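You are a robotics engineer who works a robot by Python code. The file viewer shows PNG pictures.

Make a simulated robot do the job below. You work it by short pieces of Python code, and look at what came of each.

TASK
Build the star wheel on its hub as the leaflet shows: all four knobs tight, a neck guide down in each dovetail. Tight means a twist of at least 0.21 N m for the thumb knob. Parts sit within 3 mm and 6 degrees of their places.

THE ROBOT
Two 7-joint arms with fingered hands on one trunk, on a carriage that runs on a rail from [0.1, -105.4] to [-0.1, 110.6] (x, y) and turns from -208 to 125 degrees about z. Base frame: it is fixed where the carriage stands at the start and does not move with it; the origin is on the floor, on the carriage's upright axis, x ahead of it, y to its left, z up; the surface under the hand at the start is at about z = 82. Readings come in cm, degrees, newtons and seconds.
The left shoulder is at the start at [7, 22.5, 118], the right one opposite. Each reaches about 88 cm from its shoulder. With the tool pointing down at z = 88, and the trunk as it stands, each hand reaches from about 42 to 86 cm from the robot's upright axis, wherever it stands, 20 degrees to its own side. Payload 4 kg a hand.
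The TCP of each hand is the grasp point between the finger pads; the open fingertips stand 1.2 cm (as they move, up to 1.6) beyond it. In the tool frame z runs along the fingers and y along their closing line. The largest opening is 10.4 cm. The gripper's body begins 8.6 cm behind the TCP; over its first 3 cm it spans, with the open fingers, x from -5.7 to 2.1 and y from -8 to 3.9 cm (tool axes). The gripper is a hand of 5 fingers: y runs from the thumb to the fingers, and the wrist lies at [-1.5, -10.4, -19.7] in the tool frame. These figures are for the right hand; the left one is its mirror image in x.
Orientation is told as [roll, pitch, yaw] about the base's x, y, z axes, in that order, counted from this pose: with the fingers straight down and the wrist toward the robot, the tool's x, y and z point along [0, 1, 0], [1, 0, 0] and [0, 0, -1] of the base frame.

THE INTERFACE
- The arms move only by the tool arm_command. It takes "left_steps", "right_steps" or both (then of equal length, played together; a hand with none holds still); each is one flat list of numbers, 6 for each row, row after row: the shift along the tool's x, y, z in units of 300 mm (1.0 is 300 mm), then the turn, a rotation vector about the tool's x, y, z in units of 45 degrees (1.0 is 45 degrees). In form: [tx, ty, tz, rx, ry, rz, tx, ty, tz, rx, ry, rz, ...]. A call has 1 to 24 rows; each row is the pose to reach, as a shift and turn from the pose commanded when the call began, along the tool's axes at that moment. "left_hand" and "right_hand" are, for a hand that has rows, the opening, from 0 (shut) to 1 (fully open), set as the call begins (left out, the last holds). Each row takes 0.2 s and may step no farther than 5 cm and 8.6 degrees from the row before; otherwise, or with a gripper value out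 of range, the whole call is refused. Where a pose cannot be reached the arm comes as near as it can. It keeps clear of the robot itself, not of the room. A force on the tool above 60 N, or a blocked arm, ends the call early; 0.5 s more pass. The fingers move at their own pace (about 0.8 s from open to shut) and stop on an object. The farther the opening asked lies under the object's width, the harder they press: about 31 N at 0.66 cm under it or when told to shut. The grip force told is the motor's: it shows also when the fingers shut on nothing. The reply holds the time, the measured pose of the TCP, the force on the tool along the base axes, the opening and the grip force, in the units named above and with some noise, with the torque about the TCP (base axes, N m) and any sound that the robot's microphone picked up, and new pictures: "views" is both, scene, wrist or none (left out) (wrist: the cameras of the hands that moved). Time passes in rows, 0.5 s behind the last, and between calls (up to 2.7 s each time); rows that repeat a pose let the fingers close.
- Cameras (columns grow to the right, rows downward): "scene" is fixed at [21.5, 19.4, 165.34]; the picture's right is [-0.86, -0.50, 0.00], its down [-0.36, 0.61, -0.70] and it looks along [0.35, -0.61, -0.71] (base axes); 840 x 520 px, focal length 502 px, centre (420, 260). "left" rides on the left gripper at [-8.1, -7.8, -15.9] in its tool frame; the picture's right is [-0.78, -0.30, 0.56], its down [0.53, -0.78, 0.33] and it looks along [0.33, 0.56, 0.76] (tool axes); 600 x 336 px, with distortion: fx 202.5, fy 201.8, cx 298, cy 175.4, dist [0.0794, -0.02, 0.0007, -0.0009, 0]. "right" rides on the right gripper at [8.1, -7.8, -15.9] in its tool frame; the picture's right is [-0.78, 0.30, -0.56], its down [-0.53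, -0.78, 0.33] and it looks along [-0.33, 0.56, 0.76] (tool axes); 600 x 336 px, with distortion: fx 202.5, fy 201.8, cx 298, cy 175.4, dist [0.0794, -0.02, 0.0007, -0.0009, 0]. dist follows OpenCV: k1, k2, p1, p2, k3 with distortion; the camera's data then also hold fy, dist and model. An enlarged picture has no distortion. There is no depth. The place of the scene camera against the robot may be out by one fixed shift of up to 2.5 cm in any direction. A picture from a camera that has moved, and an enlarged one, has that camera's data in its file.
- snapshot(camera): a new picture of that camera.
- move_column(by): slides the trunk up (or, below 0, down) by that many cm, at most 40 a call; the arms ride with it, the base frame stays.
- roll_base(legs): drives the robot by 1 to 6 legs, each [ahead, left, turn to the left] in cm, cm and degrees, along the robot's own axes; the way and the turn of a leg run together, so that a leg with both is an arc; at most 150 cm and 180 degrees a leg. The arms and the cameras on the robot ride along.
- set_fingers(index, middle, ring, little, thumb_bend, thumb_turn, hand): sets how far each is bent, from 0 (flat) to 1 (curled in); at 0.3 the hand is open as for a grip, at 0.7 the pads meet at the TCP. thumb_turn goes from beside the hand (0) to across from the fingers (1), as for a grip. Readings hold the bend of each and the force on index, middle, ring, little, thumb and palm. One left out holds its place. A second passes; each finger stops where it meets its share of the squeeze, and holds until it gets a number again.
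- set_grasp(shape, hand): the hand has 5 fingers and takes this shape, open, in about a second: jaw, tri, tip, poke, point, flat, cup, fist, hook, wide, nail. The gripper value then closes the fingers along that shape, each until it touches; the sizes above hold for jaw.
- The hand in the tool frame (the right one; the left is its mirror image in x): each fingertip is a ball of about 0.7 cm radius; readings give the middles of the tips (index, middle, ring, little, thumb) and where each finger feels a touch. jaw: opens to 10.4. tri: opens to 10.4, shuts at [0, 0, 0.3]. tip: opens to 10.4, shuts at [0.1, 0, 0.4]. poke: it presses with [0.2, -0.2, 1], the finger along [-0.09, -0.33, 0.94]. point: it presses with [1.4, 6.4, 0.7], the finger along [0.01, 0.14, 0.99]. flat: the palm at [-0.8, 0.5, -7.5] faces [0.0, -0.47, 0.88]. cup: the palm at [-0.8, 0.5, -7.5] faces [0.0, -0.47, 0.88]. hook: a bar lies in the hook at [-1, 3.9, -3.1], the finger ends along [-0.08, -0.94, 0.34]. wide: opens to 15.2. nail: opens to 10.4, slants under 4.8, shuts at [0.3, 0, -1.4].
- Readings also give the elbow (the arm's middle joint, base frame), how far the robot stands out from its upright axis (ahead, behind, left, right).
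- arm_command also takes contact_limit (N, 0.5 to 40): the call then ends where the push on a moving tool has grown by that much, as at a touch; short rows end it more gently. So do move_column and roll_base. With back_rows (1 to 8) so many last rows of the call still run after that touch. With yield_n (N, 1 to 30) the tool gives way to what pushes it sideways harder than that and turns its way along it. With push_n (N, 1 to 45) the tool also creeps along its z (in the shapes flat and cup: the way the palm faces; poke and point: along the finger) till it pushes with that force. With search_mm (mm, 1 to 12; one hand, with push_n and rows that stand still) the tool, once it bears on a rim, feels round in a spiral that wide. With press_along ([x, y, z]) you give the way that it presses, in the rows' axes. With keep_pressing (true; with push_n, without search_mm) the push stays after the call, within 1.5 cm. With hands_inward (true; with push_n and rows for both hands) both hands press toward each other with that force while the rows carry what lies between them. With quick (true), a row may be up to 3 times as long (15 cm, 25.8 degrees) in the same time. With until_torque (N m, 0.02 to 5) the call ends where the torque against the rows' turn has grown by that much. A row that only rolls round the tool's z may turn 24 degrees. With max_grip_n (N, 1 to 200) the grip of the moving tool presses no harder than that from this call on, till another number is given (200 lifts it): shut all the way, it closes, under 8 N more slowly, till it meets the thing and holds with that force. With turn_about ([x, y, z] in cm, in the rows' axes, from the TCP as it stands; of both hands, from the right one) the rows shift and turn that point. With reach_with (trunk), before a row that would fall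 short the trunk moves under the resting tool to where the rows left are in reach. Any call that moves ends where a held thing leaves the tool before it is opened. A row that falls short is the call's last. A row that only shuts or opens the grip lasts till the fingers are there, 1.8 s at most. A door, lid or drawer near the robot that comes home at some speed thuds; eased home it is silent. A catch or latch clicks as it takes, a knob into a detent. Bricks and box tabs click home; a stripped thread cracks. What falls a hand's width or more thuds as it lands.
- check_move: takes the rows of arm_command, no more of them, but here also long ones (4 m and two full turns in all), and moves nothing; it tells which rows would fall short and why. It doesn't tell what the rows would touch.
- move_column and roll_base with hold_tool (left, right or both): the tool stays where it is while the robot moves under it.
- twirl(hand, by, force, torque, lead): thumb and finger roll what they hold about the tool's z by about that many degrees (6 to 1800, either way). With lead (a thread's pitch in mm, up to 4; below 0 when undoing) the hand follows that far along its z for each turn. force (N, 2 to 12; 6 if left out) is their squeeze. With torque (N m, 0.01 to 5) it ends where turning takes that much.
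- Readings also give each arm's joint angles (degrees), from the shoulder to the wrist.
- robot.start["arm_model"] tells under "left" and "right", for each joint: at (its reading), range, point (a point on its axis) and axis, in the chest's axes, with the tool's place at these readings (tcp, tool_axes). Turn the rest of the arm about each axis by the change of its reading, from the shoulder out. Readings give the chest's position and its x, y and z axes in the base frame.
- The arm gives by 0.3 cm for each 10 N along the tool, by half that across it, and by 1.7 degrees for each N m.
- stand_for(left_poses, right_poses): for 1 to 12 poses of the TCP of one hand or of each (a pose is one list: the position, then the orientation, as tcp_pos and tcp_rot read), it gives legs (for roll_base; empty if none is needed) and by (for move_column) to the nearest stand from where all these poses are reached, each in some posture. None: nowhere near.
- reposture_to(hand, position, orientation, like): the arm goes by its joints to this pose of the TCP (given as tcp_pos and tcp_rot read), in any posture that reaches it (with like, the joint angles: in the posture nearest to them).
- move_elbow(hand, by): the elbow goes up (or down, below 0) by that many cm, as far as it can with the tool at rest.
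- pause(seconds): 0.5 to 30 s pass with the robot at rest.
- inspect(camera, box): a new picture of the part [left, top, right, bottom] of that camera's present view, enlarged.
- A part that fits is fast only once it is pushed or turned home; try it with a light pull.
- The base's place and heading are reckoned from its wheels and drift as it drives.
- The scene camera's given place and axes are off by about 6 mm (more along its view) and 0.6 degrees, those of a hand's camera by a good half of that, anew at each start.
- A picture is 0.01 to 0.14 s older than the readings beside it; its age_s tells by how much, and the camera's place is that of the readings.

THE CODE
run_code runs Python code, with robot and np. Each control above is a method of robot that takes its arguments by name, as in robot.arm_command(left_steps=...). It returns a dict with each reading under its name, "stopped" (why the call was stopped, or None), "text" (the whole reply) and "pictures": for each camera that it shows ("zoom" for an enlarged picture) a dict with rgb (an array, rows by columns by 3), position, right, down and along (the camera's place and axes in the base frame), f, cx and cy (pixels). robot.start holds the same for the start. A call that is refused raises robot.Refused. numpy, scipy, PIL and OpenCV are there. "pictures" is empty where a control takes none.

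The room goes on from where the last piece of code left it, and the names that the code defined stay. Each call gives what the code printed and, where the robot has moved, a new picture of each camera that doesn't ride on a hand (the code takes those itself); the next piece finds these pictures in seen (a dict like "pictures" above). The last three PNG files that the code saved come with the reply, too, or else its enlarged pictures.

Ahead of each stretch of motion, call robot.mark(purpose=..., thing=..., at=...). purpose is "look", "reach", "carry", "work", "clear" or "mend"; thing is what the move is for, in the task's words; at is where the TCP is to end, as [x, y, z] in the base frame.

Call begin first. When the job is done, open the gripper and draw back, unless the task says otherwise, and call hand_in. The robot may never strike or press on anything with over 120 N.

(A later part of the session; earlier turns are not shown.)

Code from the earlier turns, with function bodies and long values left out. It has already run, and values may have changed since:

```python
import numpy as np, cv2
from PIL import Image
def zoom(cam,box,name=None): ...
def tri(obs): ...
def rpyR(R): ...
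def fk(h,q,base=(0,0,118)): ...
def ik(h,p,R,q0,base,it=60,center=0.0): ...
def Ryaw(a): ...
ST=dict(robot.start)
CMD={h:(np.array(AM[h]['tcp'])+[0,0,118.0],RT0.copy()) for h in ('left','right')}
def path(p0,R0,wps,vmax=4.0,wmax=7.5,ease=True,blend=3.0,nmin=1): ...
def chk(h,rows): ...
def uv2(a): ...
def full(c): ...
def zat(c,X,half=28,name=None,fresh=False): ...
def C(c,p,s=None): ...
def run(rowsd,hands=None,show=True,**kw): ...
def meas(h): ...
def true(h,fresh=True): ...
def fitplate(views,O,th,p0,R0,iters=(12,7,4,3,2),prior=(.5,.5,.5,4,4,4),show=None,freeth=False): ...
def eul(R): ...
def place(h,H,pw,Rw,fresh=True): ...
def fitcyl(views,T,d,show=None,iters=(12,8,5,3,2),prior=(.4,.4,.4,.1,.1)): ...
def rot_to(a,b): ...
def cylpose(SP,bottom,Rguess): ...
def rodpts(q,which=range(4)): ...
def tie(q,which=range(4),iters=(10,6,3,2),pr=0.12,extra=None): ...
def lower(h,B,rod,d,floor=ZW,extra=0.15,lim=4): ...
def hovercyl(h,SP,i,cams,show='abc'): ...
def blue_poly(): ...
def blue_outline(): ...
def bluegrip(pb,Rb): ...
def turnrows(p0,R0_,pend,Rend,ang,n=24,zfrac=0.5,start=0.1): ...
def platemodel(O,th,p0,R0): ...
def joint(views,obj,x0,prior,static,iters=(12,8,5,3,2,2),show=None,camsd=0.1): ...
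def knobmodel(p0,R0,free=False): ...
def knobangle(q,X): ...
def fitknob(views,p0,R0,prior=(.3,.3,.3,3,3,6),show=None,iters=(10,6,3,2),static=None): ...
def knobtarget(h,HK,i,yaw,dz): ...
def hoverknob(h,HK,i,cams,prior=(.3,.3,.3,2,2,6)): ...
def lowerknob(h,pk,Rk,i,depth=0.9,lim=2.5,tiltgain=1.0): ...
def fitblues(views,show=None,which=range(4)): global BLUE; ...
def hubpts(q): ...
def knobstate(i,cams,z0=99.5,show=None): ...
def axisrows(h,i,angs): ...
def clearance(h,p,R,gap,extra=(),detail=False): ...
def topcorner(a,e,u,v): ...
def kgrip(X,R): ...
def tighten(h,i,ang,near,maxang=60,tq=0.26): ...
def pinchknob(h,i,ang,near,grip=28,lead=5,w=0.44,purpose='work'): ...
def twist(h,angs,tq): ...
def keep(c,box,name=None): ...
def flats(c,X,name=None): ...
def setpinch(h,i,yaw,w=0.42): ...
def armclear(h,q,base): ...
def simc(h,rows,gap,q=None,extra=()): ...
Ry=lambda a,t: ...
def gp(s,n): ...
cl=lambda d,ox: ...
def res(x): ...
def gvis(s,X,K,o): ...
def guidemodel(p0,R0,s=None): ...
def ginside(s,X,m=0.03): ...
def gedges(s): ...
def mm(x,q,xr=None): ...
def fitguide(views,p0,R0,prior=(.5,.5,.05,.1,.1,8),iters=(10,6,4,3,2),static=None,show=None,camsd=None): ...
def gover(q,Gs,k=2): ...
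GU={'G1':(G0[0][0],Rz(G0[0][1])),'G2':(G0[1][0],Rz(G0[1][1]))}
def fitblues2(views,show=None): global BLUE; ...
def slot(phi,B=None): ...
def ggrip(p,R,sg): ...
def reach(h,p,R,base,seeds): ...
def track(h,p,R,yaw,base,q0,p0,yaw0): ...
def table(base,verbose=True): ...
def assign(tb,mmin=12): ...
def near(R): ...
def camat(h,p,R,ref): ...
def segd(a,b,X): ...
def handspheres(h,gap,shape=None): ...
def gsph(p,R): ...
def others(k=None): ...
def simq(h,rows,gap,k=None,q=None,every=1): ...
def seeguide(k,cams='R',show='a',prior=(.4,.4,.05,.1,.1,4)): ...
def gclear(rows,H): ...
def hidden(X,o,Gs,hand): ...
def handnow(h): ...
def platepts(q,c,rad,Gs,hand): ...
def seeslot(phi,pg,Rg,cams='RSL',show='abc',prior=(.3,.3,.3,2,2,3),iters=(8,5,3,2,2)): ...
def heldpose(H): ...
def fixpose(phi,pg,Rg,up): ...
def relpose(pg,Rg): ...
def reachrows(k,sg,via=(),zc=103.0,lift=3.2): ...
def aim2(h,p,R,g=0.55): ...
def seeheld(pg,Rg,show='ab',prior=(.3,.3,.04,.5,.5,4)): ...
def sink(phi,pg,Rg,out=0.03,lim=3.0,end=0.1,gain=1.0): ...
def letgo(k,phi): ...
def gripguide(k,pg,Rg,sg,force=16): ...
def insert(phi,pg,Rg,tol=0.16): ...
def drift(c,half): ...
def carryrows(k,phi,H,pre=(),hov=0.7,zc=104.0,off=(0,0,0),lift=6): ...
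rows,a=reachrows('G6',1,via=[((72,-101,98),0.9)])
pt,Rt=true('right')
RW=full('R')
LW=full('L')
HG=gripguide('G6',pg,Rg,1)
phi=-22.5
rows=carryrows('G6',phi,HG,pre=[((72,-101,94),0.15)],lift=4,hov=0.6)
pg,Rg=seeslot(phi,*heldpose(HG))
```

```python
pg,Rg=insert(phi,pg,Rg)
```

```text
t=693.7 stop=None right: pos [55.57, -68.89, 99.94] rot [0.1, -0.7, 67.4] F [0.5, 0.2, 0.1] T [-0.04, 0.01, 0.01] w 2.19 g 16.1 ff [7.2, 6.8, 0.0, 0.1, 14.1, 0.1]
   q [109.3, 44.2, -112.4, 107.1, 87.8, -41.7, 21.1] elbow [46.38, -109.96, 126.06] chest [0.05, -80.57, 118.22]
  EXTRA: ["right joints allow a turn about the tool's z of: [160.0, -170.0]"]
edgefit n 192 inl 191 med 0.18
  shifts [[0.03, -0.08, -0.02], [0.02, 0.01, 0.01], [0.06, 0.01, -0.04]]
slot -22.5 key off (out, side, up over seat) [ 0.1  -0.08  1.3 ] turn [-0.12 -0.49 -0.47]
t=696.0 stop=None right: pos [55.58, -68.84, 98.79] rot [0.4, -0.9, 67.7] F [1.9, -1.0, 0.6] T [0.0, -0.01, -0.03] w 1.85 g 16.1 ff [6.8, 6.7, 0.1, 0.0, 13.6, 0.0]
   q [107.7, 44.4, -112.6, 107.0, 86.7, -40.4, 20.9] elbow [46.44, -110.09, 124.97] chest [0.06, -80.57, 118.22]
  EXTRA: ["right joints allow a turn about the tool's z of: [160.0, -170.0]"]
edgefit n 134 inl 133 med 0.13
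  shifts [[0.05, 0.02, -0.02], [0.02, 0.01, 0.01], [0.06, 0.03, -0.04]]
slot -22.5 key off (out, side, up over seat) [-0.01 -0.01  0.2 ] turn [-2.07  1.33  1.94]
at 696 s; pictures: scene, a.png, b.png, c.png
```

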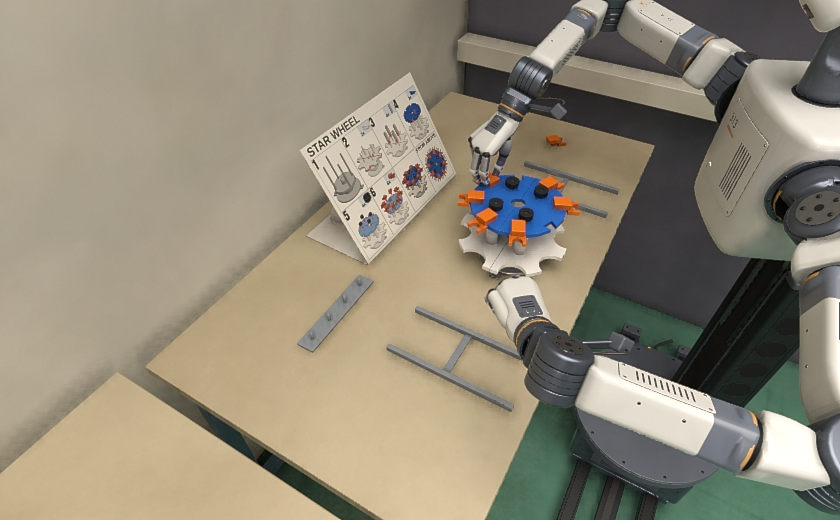

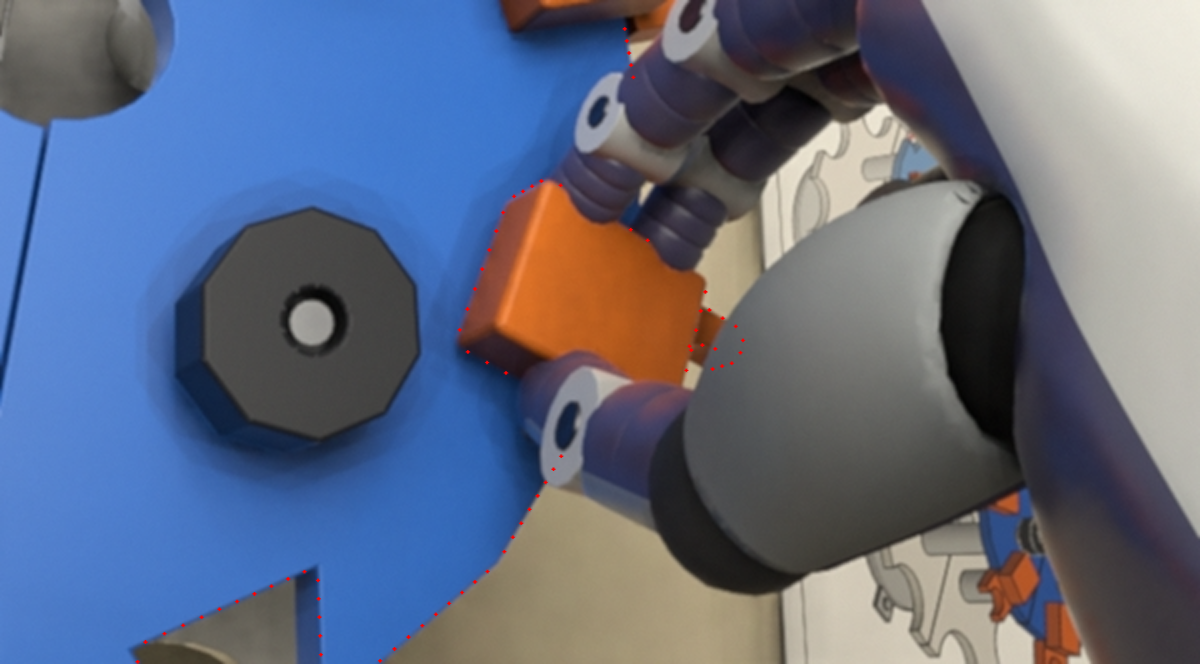

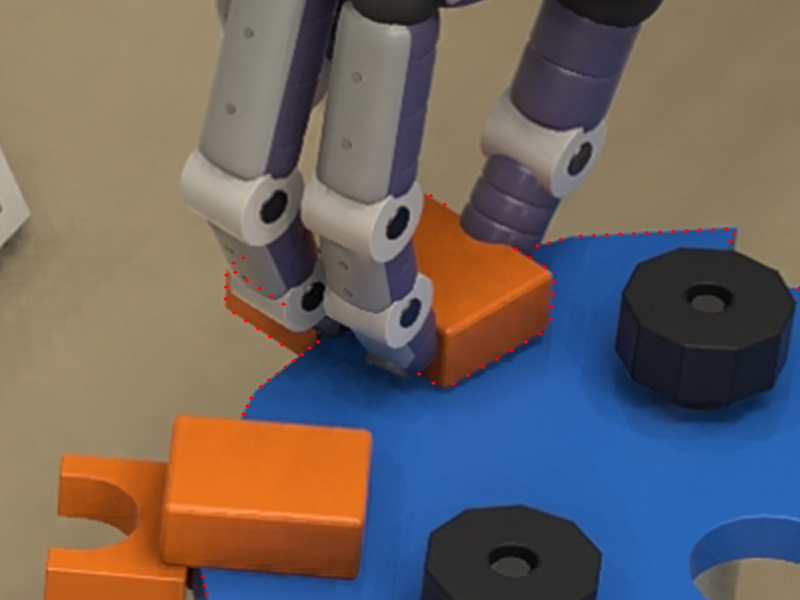

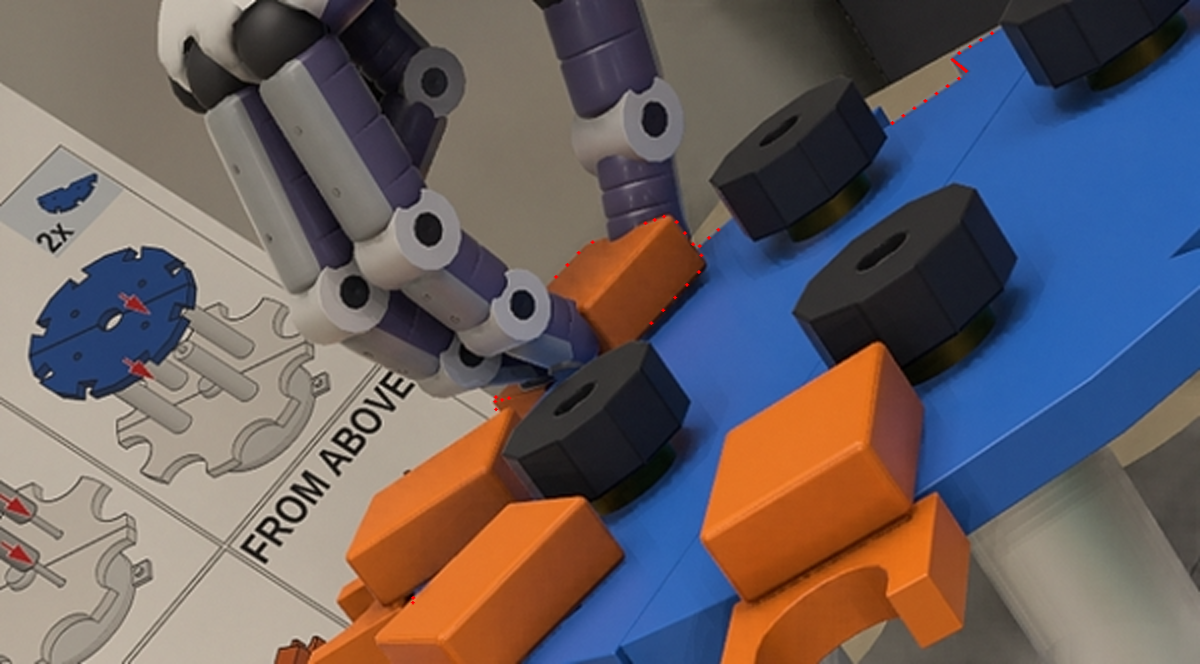

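```python
letgo('G6',phi)
zS=zoom('scene',[420,10,560,97],'b.png'); zL=zoom('left',[310,10,430,77],'c.png')
```

```text
t=697.8 stop=None right: pos [55.59, -68.83, 99.2] rot [0.4, -1.0, 67.9] F [0.5, 1.3, -1.4] T [0.01, 0.03, -0.01] w 4.14 g 0.0 ff [0.0, 0.0, 0.0, 0.0, 0.1, 0.0]
   q [108.1, 44.5, -112.3, 107.2, 87.3, -40.9, 20.7] elbow [46.54, -110.08, 125.19] chest [0.03, -80.57, 118.22]
  EXTRA: ["right joints allow a turn about the tool's z of: [160.0, -170.0]"]
edgefit n 146 inl 146 med 0.15
  shifts [[0.03, -0.02, -0.05], [0.02, 0.0, 0.01], [0.02, 0.04, -0.02]]
slot -22.5 key off (out, side, up over seat) [-0.    0.04  0.1 ] turn [0.02 0.11 1.24]
meas-CMD [ 0.07  0.01 -0.04] [-0.22 -0.24 -0.06]
at 698 s; pictures: scene, a.png, b.png, c.png
```

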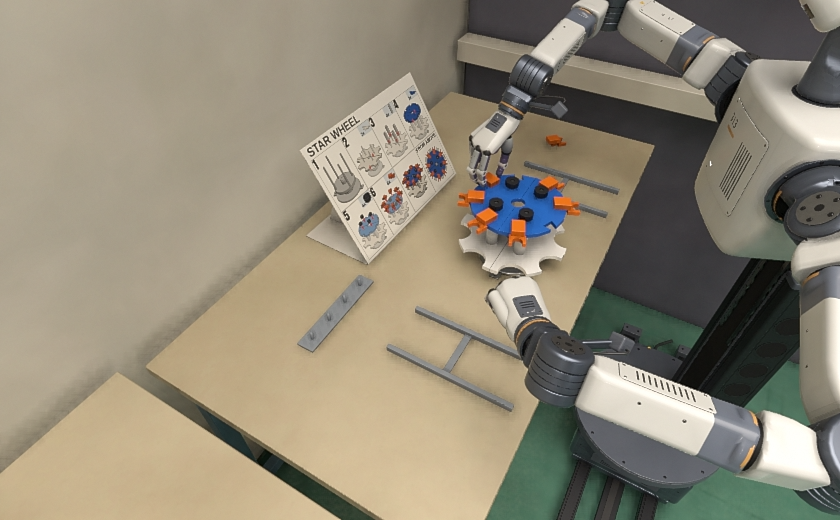

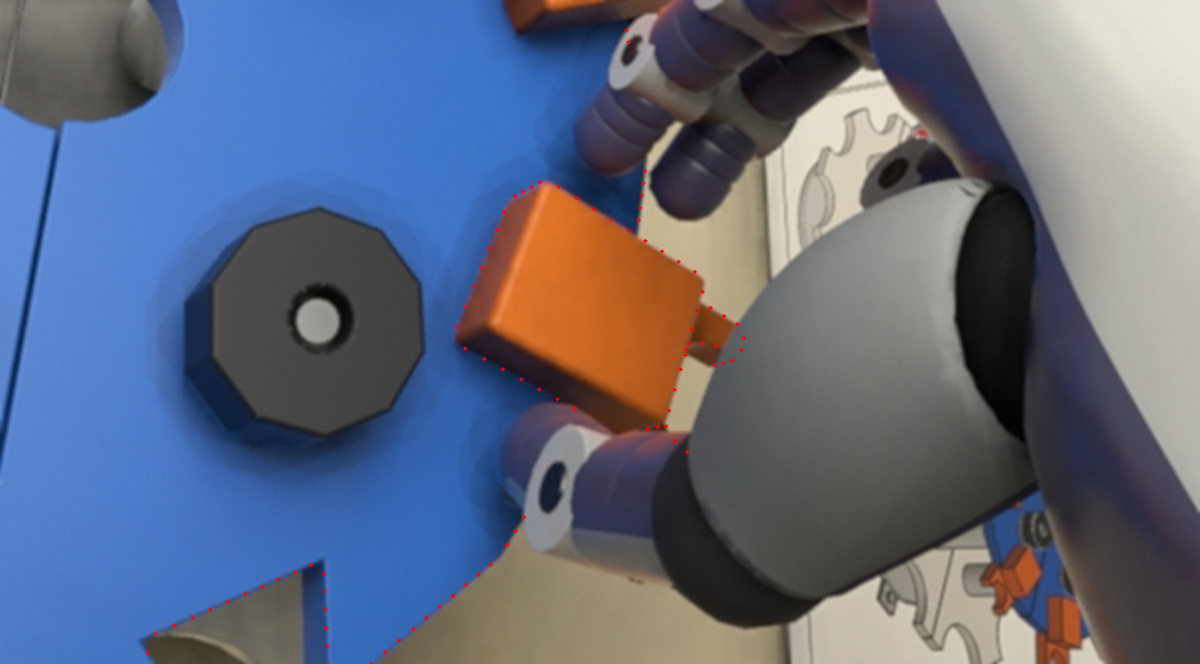

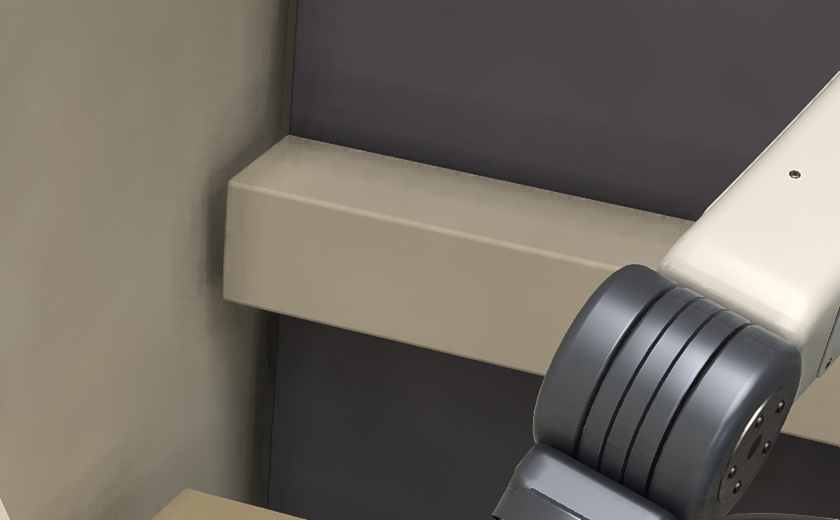

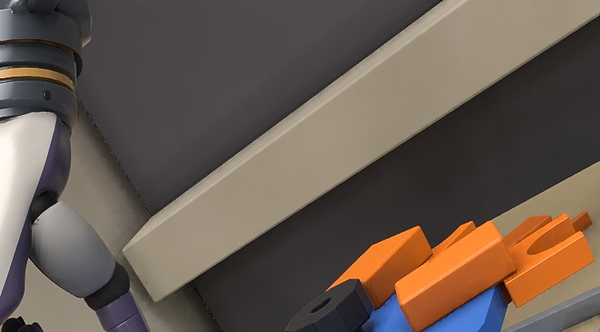

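```python
qs,ql=C('S',zS),C('L',zL)
for a_,b_ in(((229,181),(122,250)),((223,298),(155,303)),((289,134),(153,216))): print(tri([(qs,*a_),(ql,*b_)]))
rows,a=reachrows('G8',1,via=[((66,-108,97),0.9)])
def armmin(rows,q=None):
    q=np.array(ST['right_joint angles'],float); base=(ST['chest position'][1],ST['robot x, y, heading'][2],ST['chest position'][2]); out=[]
    for p,R in rows:
        q,e=ik('right',p,R,q,base,center=0.2); pts=fk('right',q,base)[2]; out.append((pts[3].round().tolist(),pts[5].round().tolist()))
    return out
print(armmin(rows+[ggrip(*GU['G8'],1)])[-8:])
```

```text
(array([  98.67, -137.42,   97.1 ]), [0.09, 0.09])
(array([  98.74, -137.45,   90.27]), [0.11, 0.11])
(array([  98.75, -145.47,   97.05]), [0.0, 0.0])
right 19 rows; min {'white': (11.5, 0), 'blue': (2.1, 0), 'knobs': (2.2, 0), 'table': (1.1, 18), 'leaf': (15.7, 7), 'extra': (1.5, 0), 'arm': (14.9, 0), 'wall': (7.5, 12), '-e': (-0.01, 2), 'lim': (34, 3)} q [ 33.  73. -35.  52. 115. -66. -73.]
every row is in reach
[([32.0, -128.0, 117.0], [61.0, -117.0, 117.0]), ([32.0, -128.0, 117.0], [62.0, -120.0, 116.0]), ([32.0, -128.0, 116.0], [63.0, -123.0, 114.0]), ([32.0, -128.0, 115.0], [64.0, -127.0, 113.0]), ([33.0, -127.0, 114.0], [65.0, -130.0, 111.0]), ([34.0, -126.0, 112.0], [65.0, -130.0, 108.0]), ([34.0, -126.0, 111.0], [65.0, -130.0, 106.0]), ([34.0, -126.0, 110.0], [65.0, -130.0, 104.0])]
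at 698 s; pictures: scene
```

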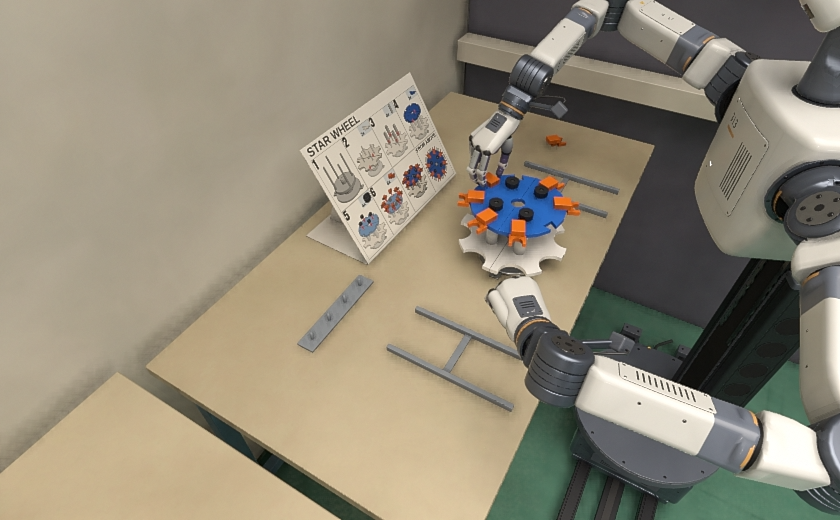

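```python
robot.mark(purpose='reach',thing='seventh neck guide',at=list(map(float,a)))
r=run({'right':rows})
pg,Rg=seeguide('G8',prior=(.4,.4,.03,.1,.1,4)); pt,Rt=true('right'); print(pt,rpyR(Rt),'err',ggrip(pg,Rg,1)[0]-pt,'meas-CMD',meas('right')[0]-CMD['right'][0])
z=zat('S',np.array([66,-128,98.]),60,'b.png')
```

```text
t=701.9 stop=None right: pos [69.78, -120.49, 86.34] rot [0.0, 0.1, 57.1] F [0.7, -0.4, 0.1] T [-0.02, -0.01, 0.01] w 4.13 g 0.0 ff [0.1, 0.1, 0.1, 0.0, 0.0, 0.0]
   q [89.5, 78.5, -116.3, 54.5, 145.8, -56.1, -80.7] elbow [35.85, -125.68, 117.03] chest [0.07, -80.8, 118.38]
  EXTRA: ["right joints allow a turn about the tool's z of: [40.0, -30.0]"]
edgefit n 34 inl 34 med 0.18
  shifts [[-0.0, 0.0, 0.0]]
G8 [  71.15 -121.49   82.06] [  0.    -0.01 -33.22] moved [-0.03  0.27  0.01]
[  69.86 -120.53   86.41] [ 0.06  0.08 57.18] err [-0.03  0.03 -2.11] meas-CMD [-0.08  0.28 -0.15]
at 702 s; pictures: scene, a.png, b.png
```

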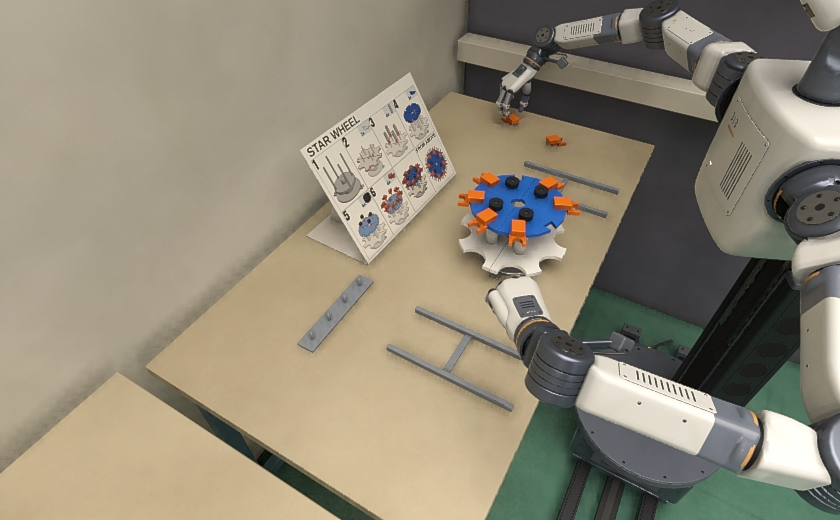

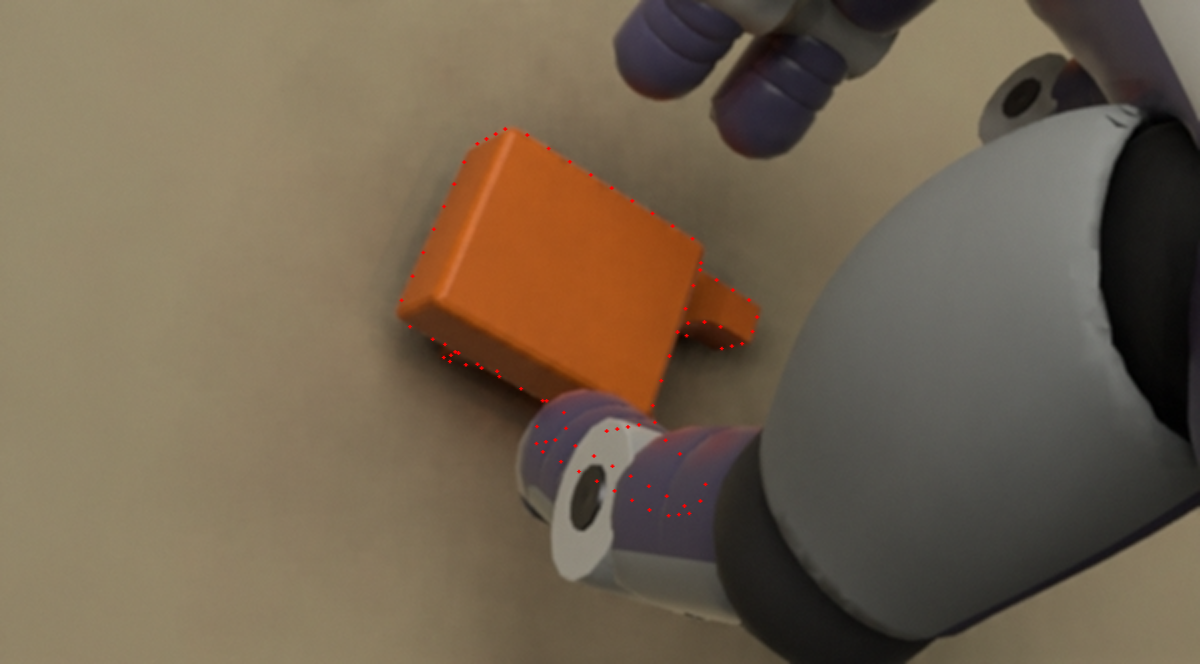

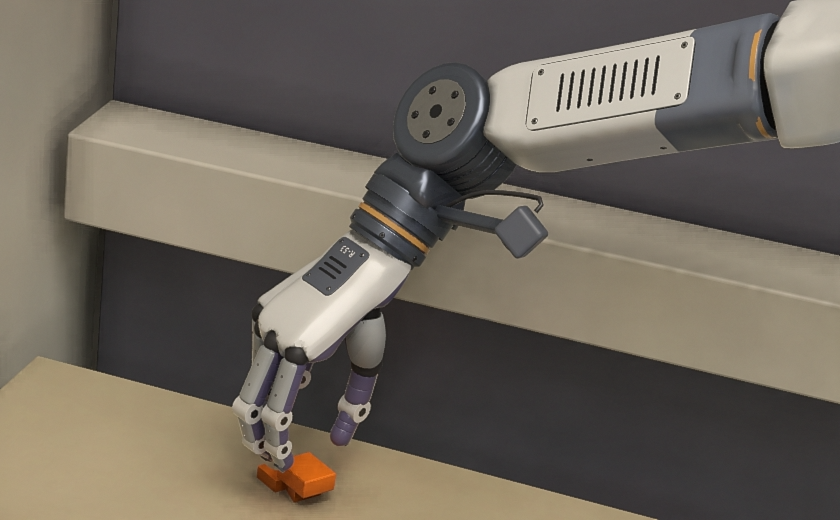

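```python
HG=gripguide('G8',pg,Rg,1); phi=-67.5
rows=carryrows('G8',phi,HG,pre=[((64,-108,94),0.15)],lift=4,hov=0.75,off=uv2(phi)*0.3)
```

```text
t=703.2 stop=None right: pos [69.74, -120.57, 84.32] rot [0.0, 0.2, 56.6] F [0.3, 0.9, 0.9] T [-0.03, -0.02, -0.02] w 4.13 g 0.0 ff [0.0, 0.0, 0.0, 0.1, 0.0, 0.1]
   q [85.4, 77.3, -115.7, 53.0, 149.2, -54.1, -83.3] elbow [36.05, -125.28, 116.61] chest [0.08, -80.8, 118.38]
  EXTRA: ["right joints allow a turn about the tool's z of: [30.0, -30.0]"]
grip err in tool [ 0.09 -0.   -0.08]
t=704.6 stop=None right: pos [69.73, -120.6, 84.31] rot [0.0, 0.2, 56.6] F [0.7, -0.3, 0.8] T [0.0, -0.01, 0.01] w 2.5 g 15.9 ff [6.6, 6.7, 0.0, 0.1, 13.2, 0.0]
   q [85.4, 77.3, -115.7, 53.1, 149.2, -54.1, -83.3] elbow [36.05, -125.28, 116.61] chest [0.09, -80.81, 118.38]
  EXTRA: ["right joints allow a turn about the tool's z of: [30.0, -30.0]"]
[0.86, 1.63, 0.36] [-0.79, 1.65, 0.43] [-0.06, -2.06, 0.26]
edgefit n 69 inl 68 med 0.14
[  71.09 -121.66   82.06] [  0.    -0.18 -31.93] in tool [-1.61 -0.25  2.18] scene shift [-0.02 -0.11  0.13]
right 19 rows; min {'white': (11.3, 18), 'blue': (1.9, 18), 'knobs': (1.1, 18), 'table': (2.7, 0), 'leaf': (19.1, 8), 'extra': (2.8, 18), 'arm': (14.8, 18), 'wall': (6.2, 5), '-e': (-0.01, 2), 'lim': (16, 14)} q [ 83.  45. -78. 127.  53. -92.  79.]
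guide [45.7, 44.6, 41.7, 38.5, 35.3, 32.1, 29.1, 26.2, 23.2, 19.9, 16.6, 13.6, 10.9, 8.3, 5.9, 3.8, 1.7, 0.8, 0.6]
every row is in reach
at 705 s; pictures: scene, a.png, b.png
```

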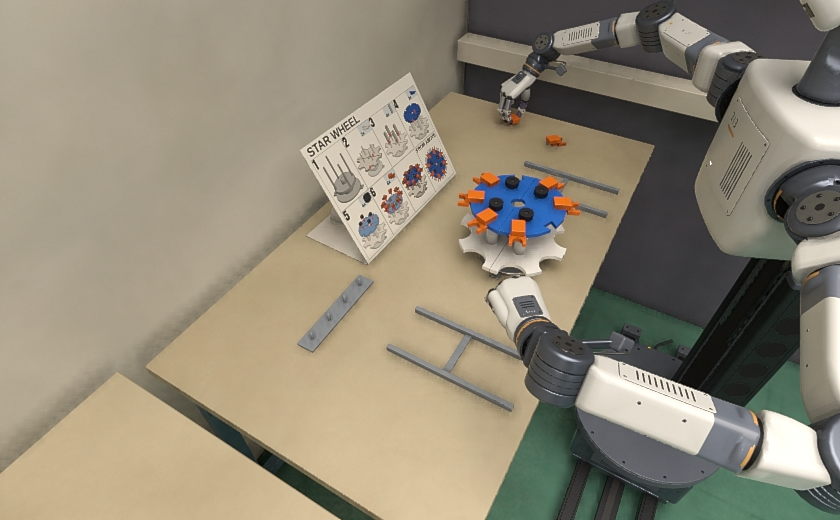

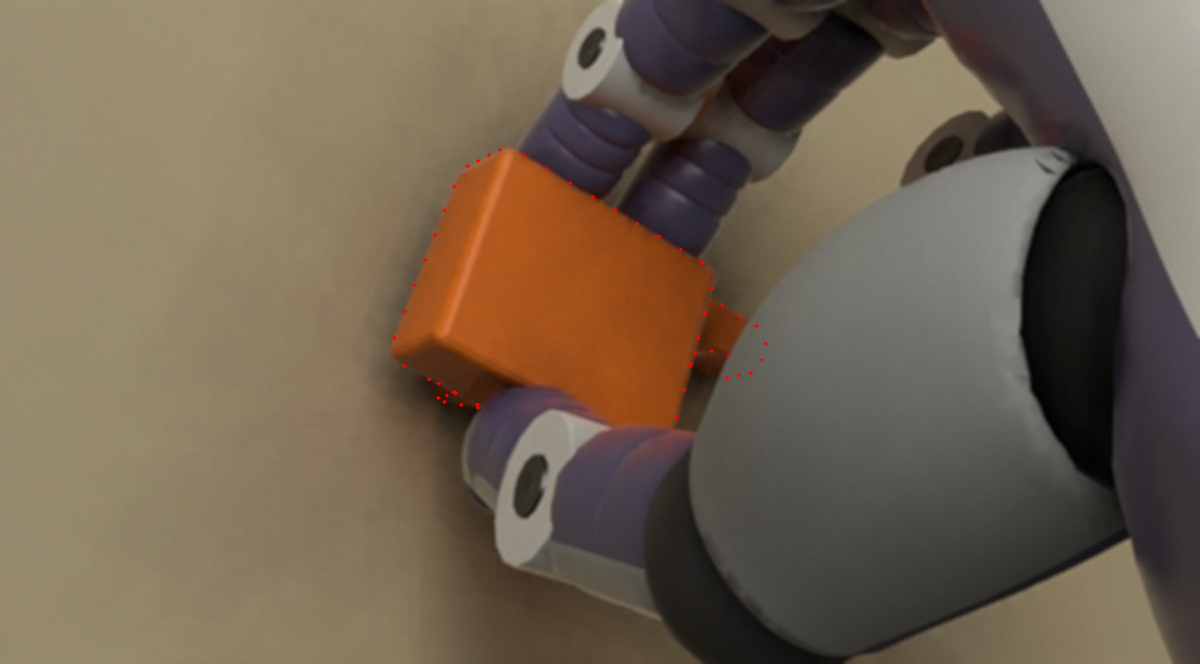

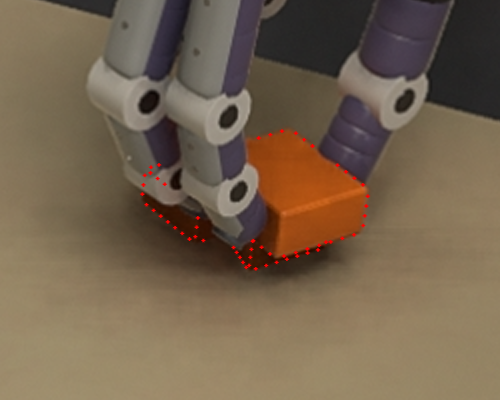

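```python
rows=carryrows('G8',phi,HG,pre=[((64,-108,94),0.15)],lift=4,hov=0.8,off=uv2(phi)*0.3+[0,-0.15,0])
robot.mark(purpose='carry',thing='neck guide into its dovetail',at=list(map(float,ggrip(*slot(phi),1)[0])))
r=run({'right':rows})
pg,Rg=seeslot(phi,*heldpose(HG))
```

```text
right 19 rows; min {'white': (11.3, 18), 'blue': (1.9, 18), 'knobs': (1.3, 18), 'table': (2.7, 0), 'leaf': (19.1, 8), 'extra': (3.0, 18), 'arm': (14.9, 18), 'wall': (6.2, 5), '-e': (-0.01, 2), 'lim': (16, 14)} q [ 83.  46. -78. 127.  54. -92.  79.]
guide [45.7, 44.6, 41.8, 38.5, 35.3, 32.2, 29.2, 26.3, 23.2, 19.9, 16.7, 13.7, 11.0, 8.4, 6.0, 3.9, 1.8, 0.9, 0.7]
every row is in reach
t=708.8 stop=None right: pos [50.68, -74.05, 100.54] rot [0.1, 0.4, 20.6] F [-0.4, 0.3, -1.0] T [0.01, -0.01, -0.05] w 2.18 g 15.6 ff [7.2, 7.9, 0.0, 0.0, 15.2, 0.0]
   q [104.7, 46.0, -102.1, 127.3, 60.2, -79.1, 87.8] elbow [46.54, -110.8, 124.11] chest [0.14, -80.69, 118.16]
  EXTRA: ["right joints allow a turn about the tool's z of: [100.0, -240.0]"]
edgefit n 170 inl 167 med 0.15
  shifts [[0.04, 0.01, 0.01], [0.03, 0.01, 0.02], [0.08, 0.01, -0.05]]
slot -67.5 key off (out, side, up over seat) [ 0.29 -0.09  1.86] turn [-0.81  0.61  1.03]
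at 709 s; pictures: scene, a.png, b.png, c.png
```

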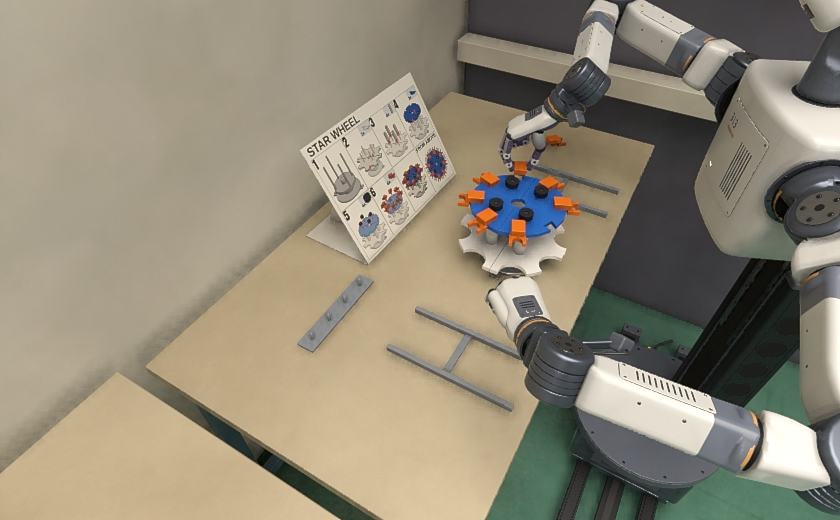

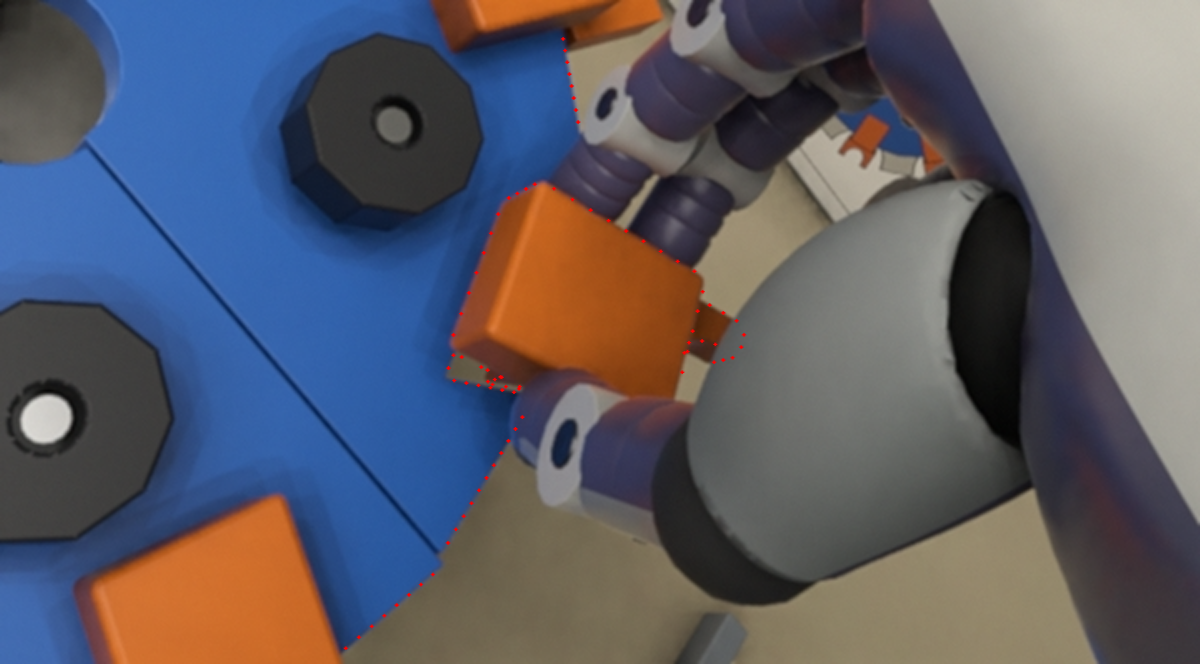

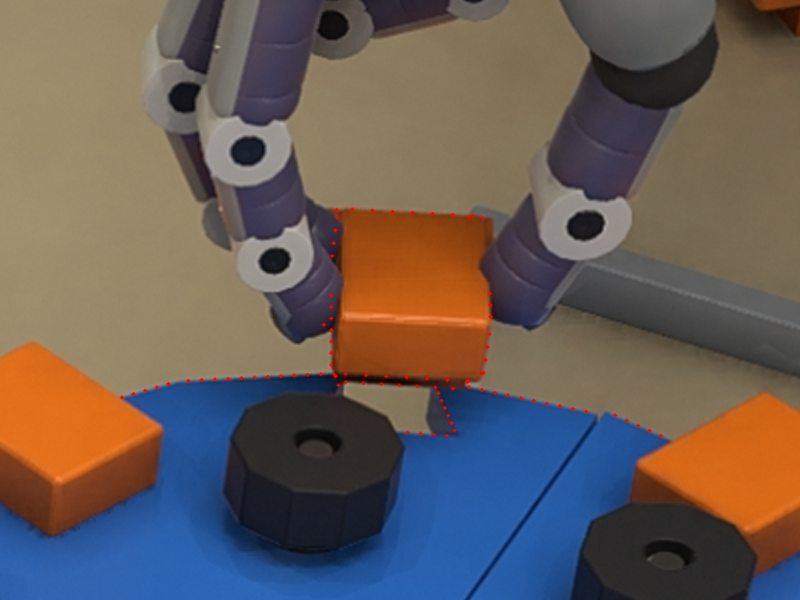

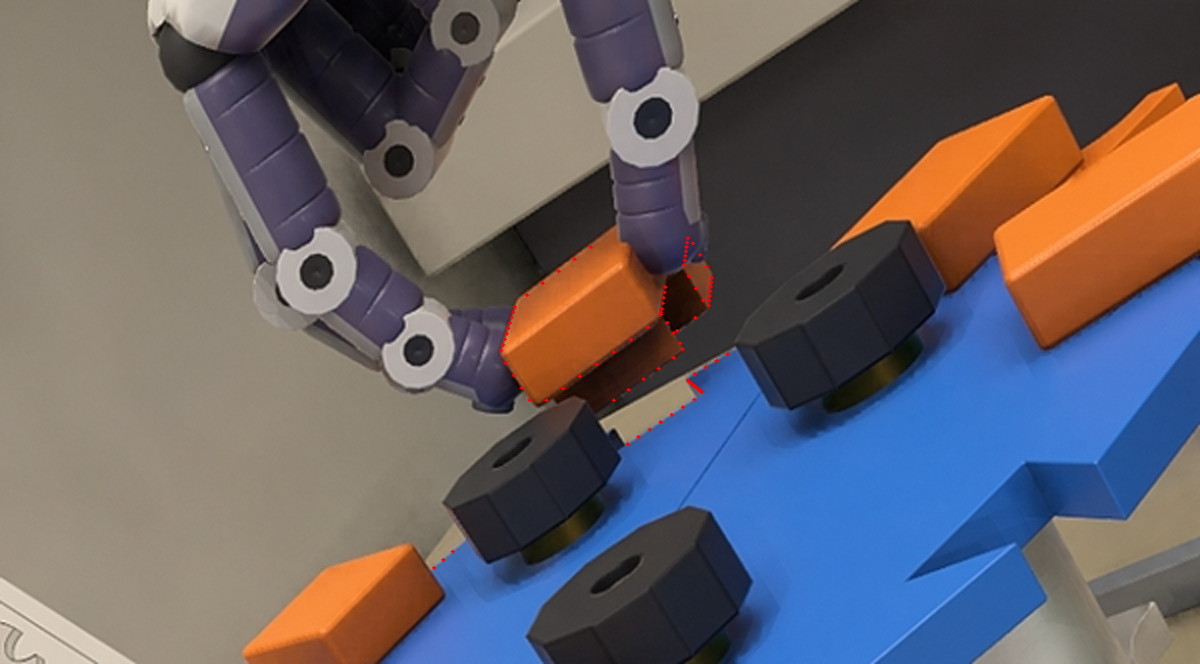

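```python
pg,Rg=insert(phi,pg,Rg)
```

```text
t=709.7 stop=None right: pos [50.71, -73.94, 100.13] rot [-0.2, -0.3, 19.6] F [-0.9, -0.3, 0.0] T [-0.01, 0.0, -0.03] w 2.18 g 16.0 ff [7.3, 8.0, 0.1, 0.1, 15.2, 0.0]
   q [104.1, 45.0, -102.5, 127.3, 58.7, -80.1, 89.8] elbow [46.75, -110.06, 124.12] chest [0.15, -80.73, 118.16]
  EXTRA: ["right joints allow a turn about the tool's z of: [120.0, -240.0]"]
edgefit n 143 inl 141 med 0.16
  shifts [[-0.02, -0.09, -0.02], [0.03, 0.01, 0.01], [0.04, 0.01, -0.03]]
slot -67.5 key off (out, side, up over seat) [0.09 0.04 1.39] turn [ 0.17  0.06 -0.2 ]
t=711.9 stop=None right: pos [50.71, -73.86, 98.88] rot [-0.2, -0.4, 19.7] F [-0.2, 1.0, 1.0] T [0.02, 0.0, -0.02] w 1.68 g 16.2 ff [7.7, 7.2, 0.0, 0.1, 14.5, 0.1]
   q [102.5, 44.7, -103.2, 127.4, 56.5, -79.7, 90.8] elbow [47.02, -109.79, 123.42] chest [0.12, -80.73, 118.17]
  EXTRA: ["right joints allow a turn about the tool's z of: [90.0, -240.0]"]
edgefit n 77 inl 76 med 0.16
  shifts [[-0.08, -0.04, -0.1], [0.01, 0.01, 0.01], [0.02, 0.02, -0.03]]
slot -67.5 key off (out, side, up over seat) [-0.06 -0.03  0.15] turn [-1.    0.17 -0.65]
at 712 s; pictures: scene, a.png, b.png, c.png
```

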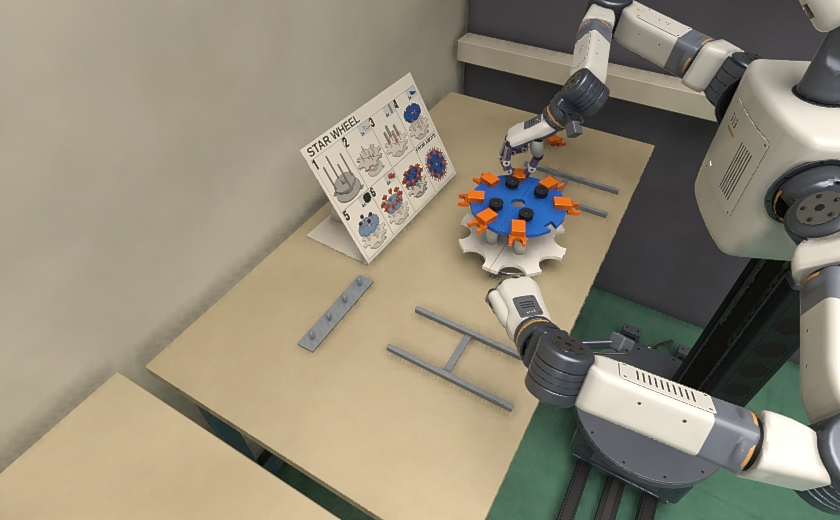

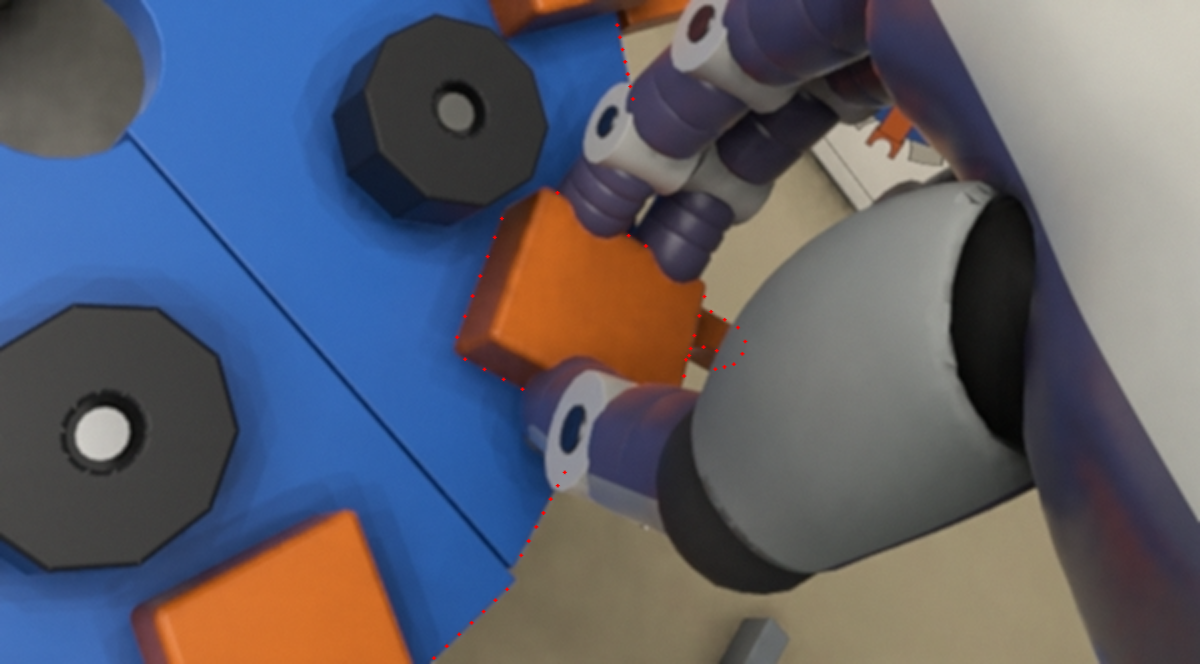

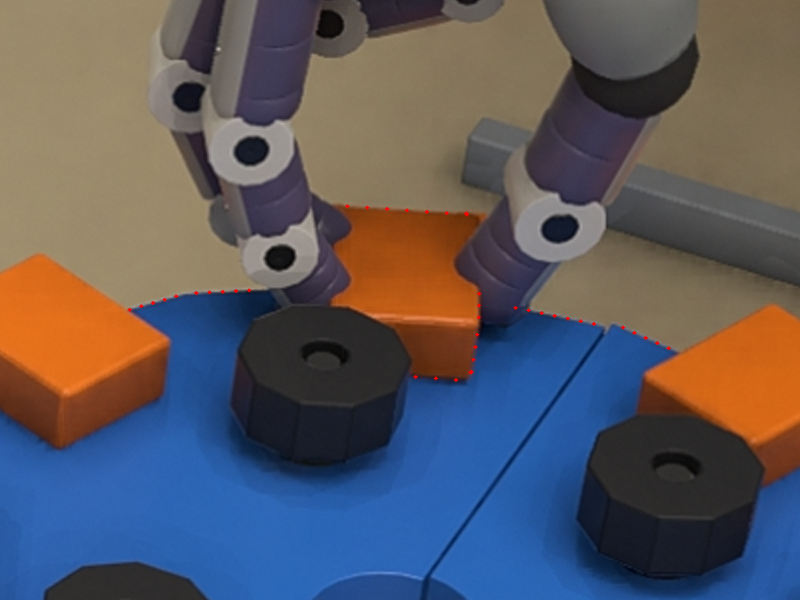

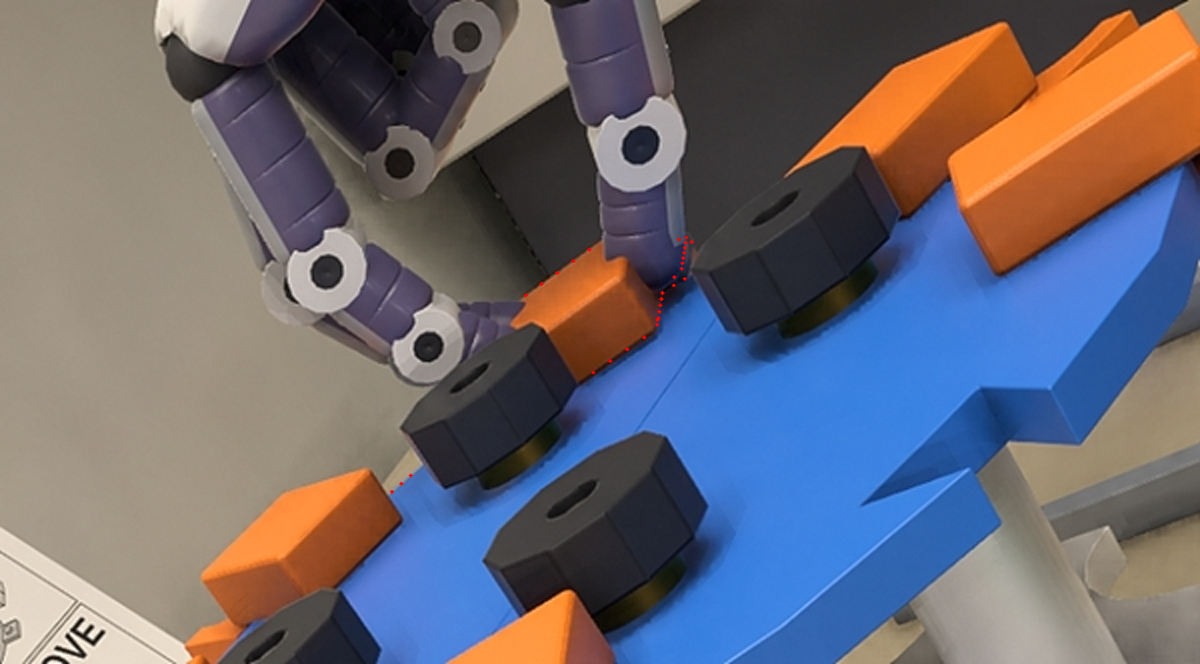

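```python
letgo('G8',phi)
a,Ra=ggrip(*GU['G7'],-1); p0,R0_=CMD['right']
wps=[(p0+[0,0,3.2],R0_),(np.array([51.5,-84,103.]),Ryaw(45)),(np.array([53.5,-106,99.]),Ryaw(112)),(a+[0,0,7],Ryaw(131)),(a+[0,0,2.2],Ra)]
rows=path(p0,R0_,wps,vmax=4.0,wmax=8.0,blend=2.4)
simq('right',rows+[(a,Ra)],4.0,'G7'); print(chk('right',rows+[(a,Ra)]).split('\n')[0])
print([min(clearance('right',p,R,4.0,others('G7'),detail=True).values()) for p,R in rows]); print(armmin(rows+[(a,Ra)])[-9:])
print('beam',min((np.hypot(np.maximum(0,X[:,1]+137.4),np.maximum(0,np.maximum(X[:,2]-97.1,90.3-X[:,2])))-S[:,3]).min() for p,R in rows+[(a,Ra)] for S in [handspheres('right',4.1)] for X in [S[:,:3]@R.T+p]))
```

```text
t=713.7 stop=None right: pos [50.64, -73.83, 99.29] rot [-0.2, -0.4, 19.7] F [0.0, 0.4, -0.3] T [-0.01, -0.02, 0.01] w 4.18 g 0.0 ff [0.0, 0.0, 0.1, 0.0, 0.0, 0.1]
   q [102.9, 44.8, -102.8, 127.5, 57.2, -80.0, 90.5] elbow [47.06, -110.18, 123.5] chest [0.14, -80.72, 118.16]
  EXTRA: ["right joints allow a turn about the tool's z of: [120.0, -240.0]"]
edgefit n 133 inl 133 med 0.18
  shifts [[0.1, -0.21, -0.01], [0.01, 0.01, 0.01], [0.02, 0.11, -0.0]]
slot -67.5 key off (out, side, up over seat) [-0.   -0.02  0.08] turn [ 0.04 -0.24 -0.63]
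meas-CMD [-0.1   0.1   0.12] [0.33 0.24 0.1 ]
right 20 rows; min {'white': (11.6, 0), 'blue': (2.2, 0), 'knobs': (1.3, 0), 'table': (1.1, 19), 'leaf': (24.9, 6), 'extra': (1.5, 0), 'arm': (15.0, 0), 'wall': (6.4, 10), '-e': (-0.01, 0), 'lim': (13, 2)} q [  39.   82.  -56.   75.  119.  -93. -124.]
every row is in reach
[1.3, 2.8, 3.0, 4.7, 6.1, 7.4, 9.2, 11.2, 13.3, 15.5, 17.0, 16.6, 16.1, 15.1, 12.9, 10.5, 7.9, 4.8, 3.3]
[([30.0, -130.0, 118.0], [56.0, -112.0, 120.0]), ([30.0, -130.0, 118.0], [58.0, -114.0, 119.0]), ([30.0, -129.0, 118.0], [59.0, -116.0, 118.0]), ([30.0, -129.0, 118.0], [60.0, -118.0, 116.0]), ([31.0, -129.0, 117.0], [61.0, -120.0, 113.0]), ([31.0, -129.0, 116.0], [62.0, -122.0, 111.0]), ([32.0, -128.0, 115.0], [62.0, -122.0, 108.0]), ([32.0, -128.0, 115.0], [63.0, -122.0, 106.0]), ([33.0, -128.0, 114.0], [63.0, -122.0, 104.0])]
beam 7.8103938701358055
at 714 s; pictures: scene, a.png, b.png
```

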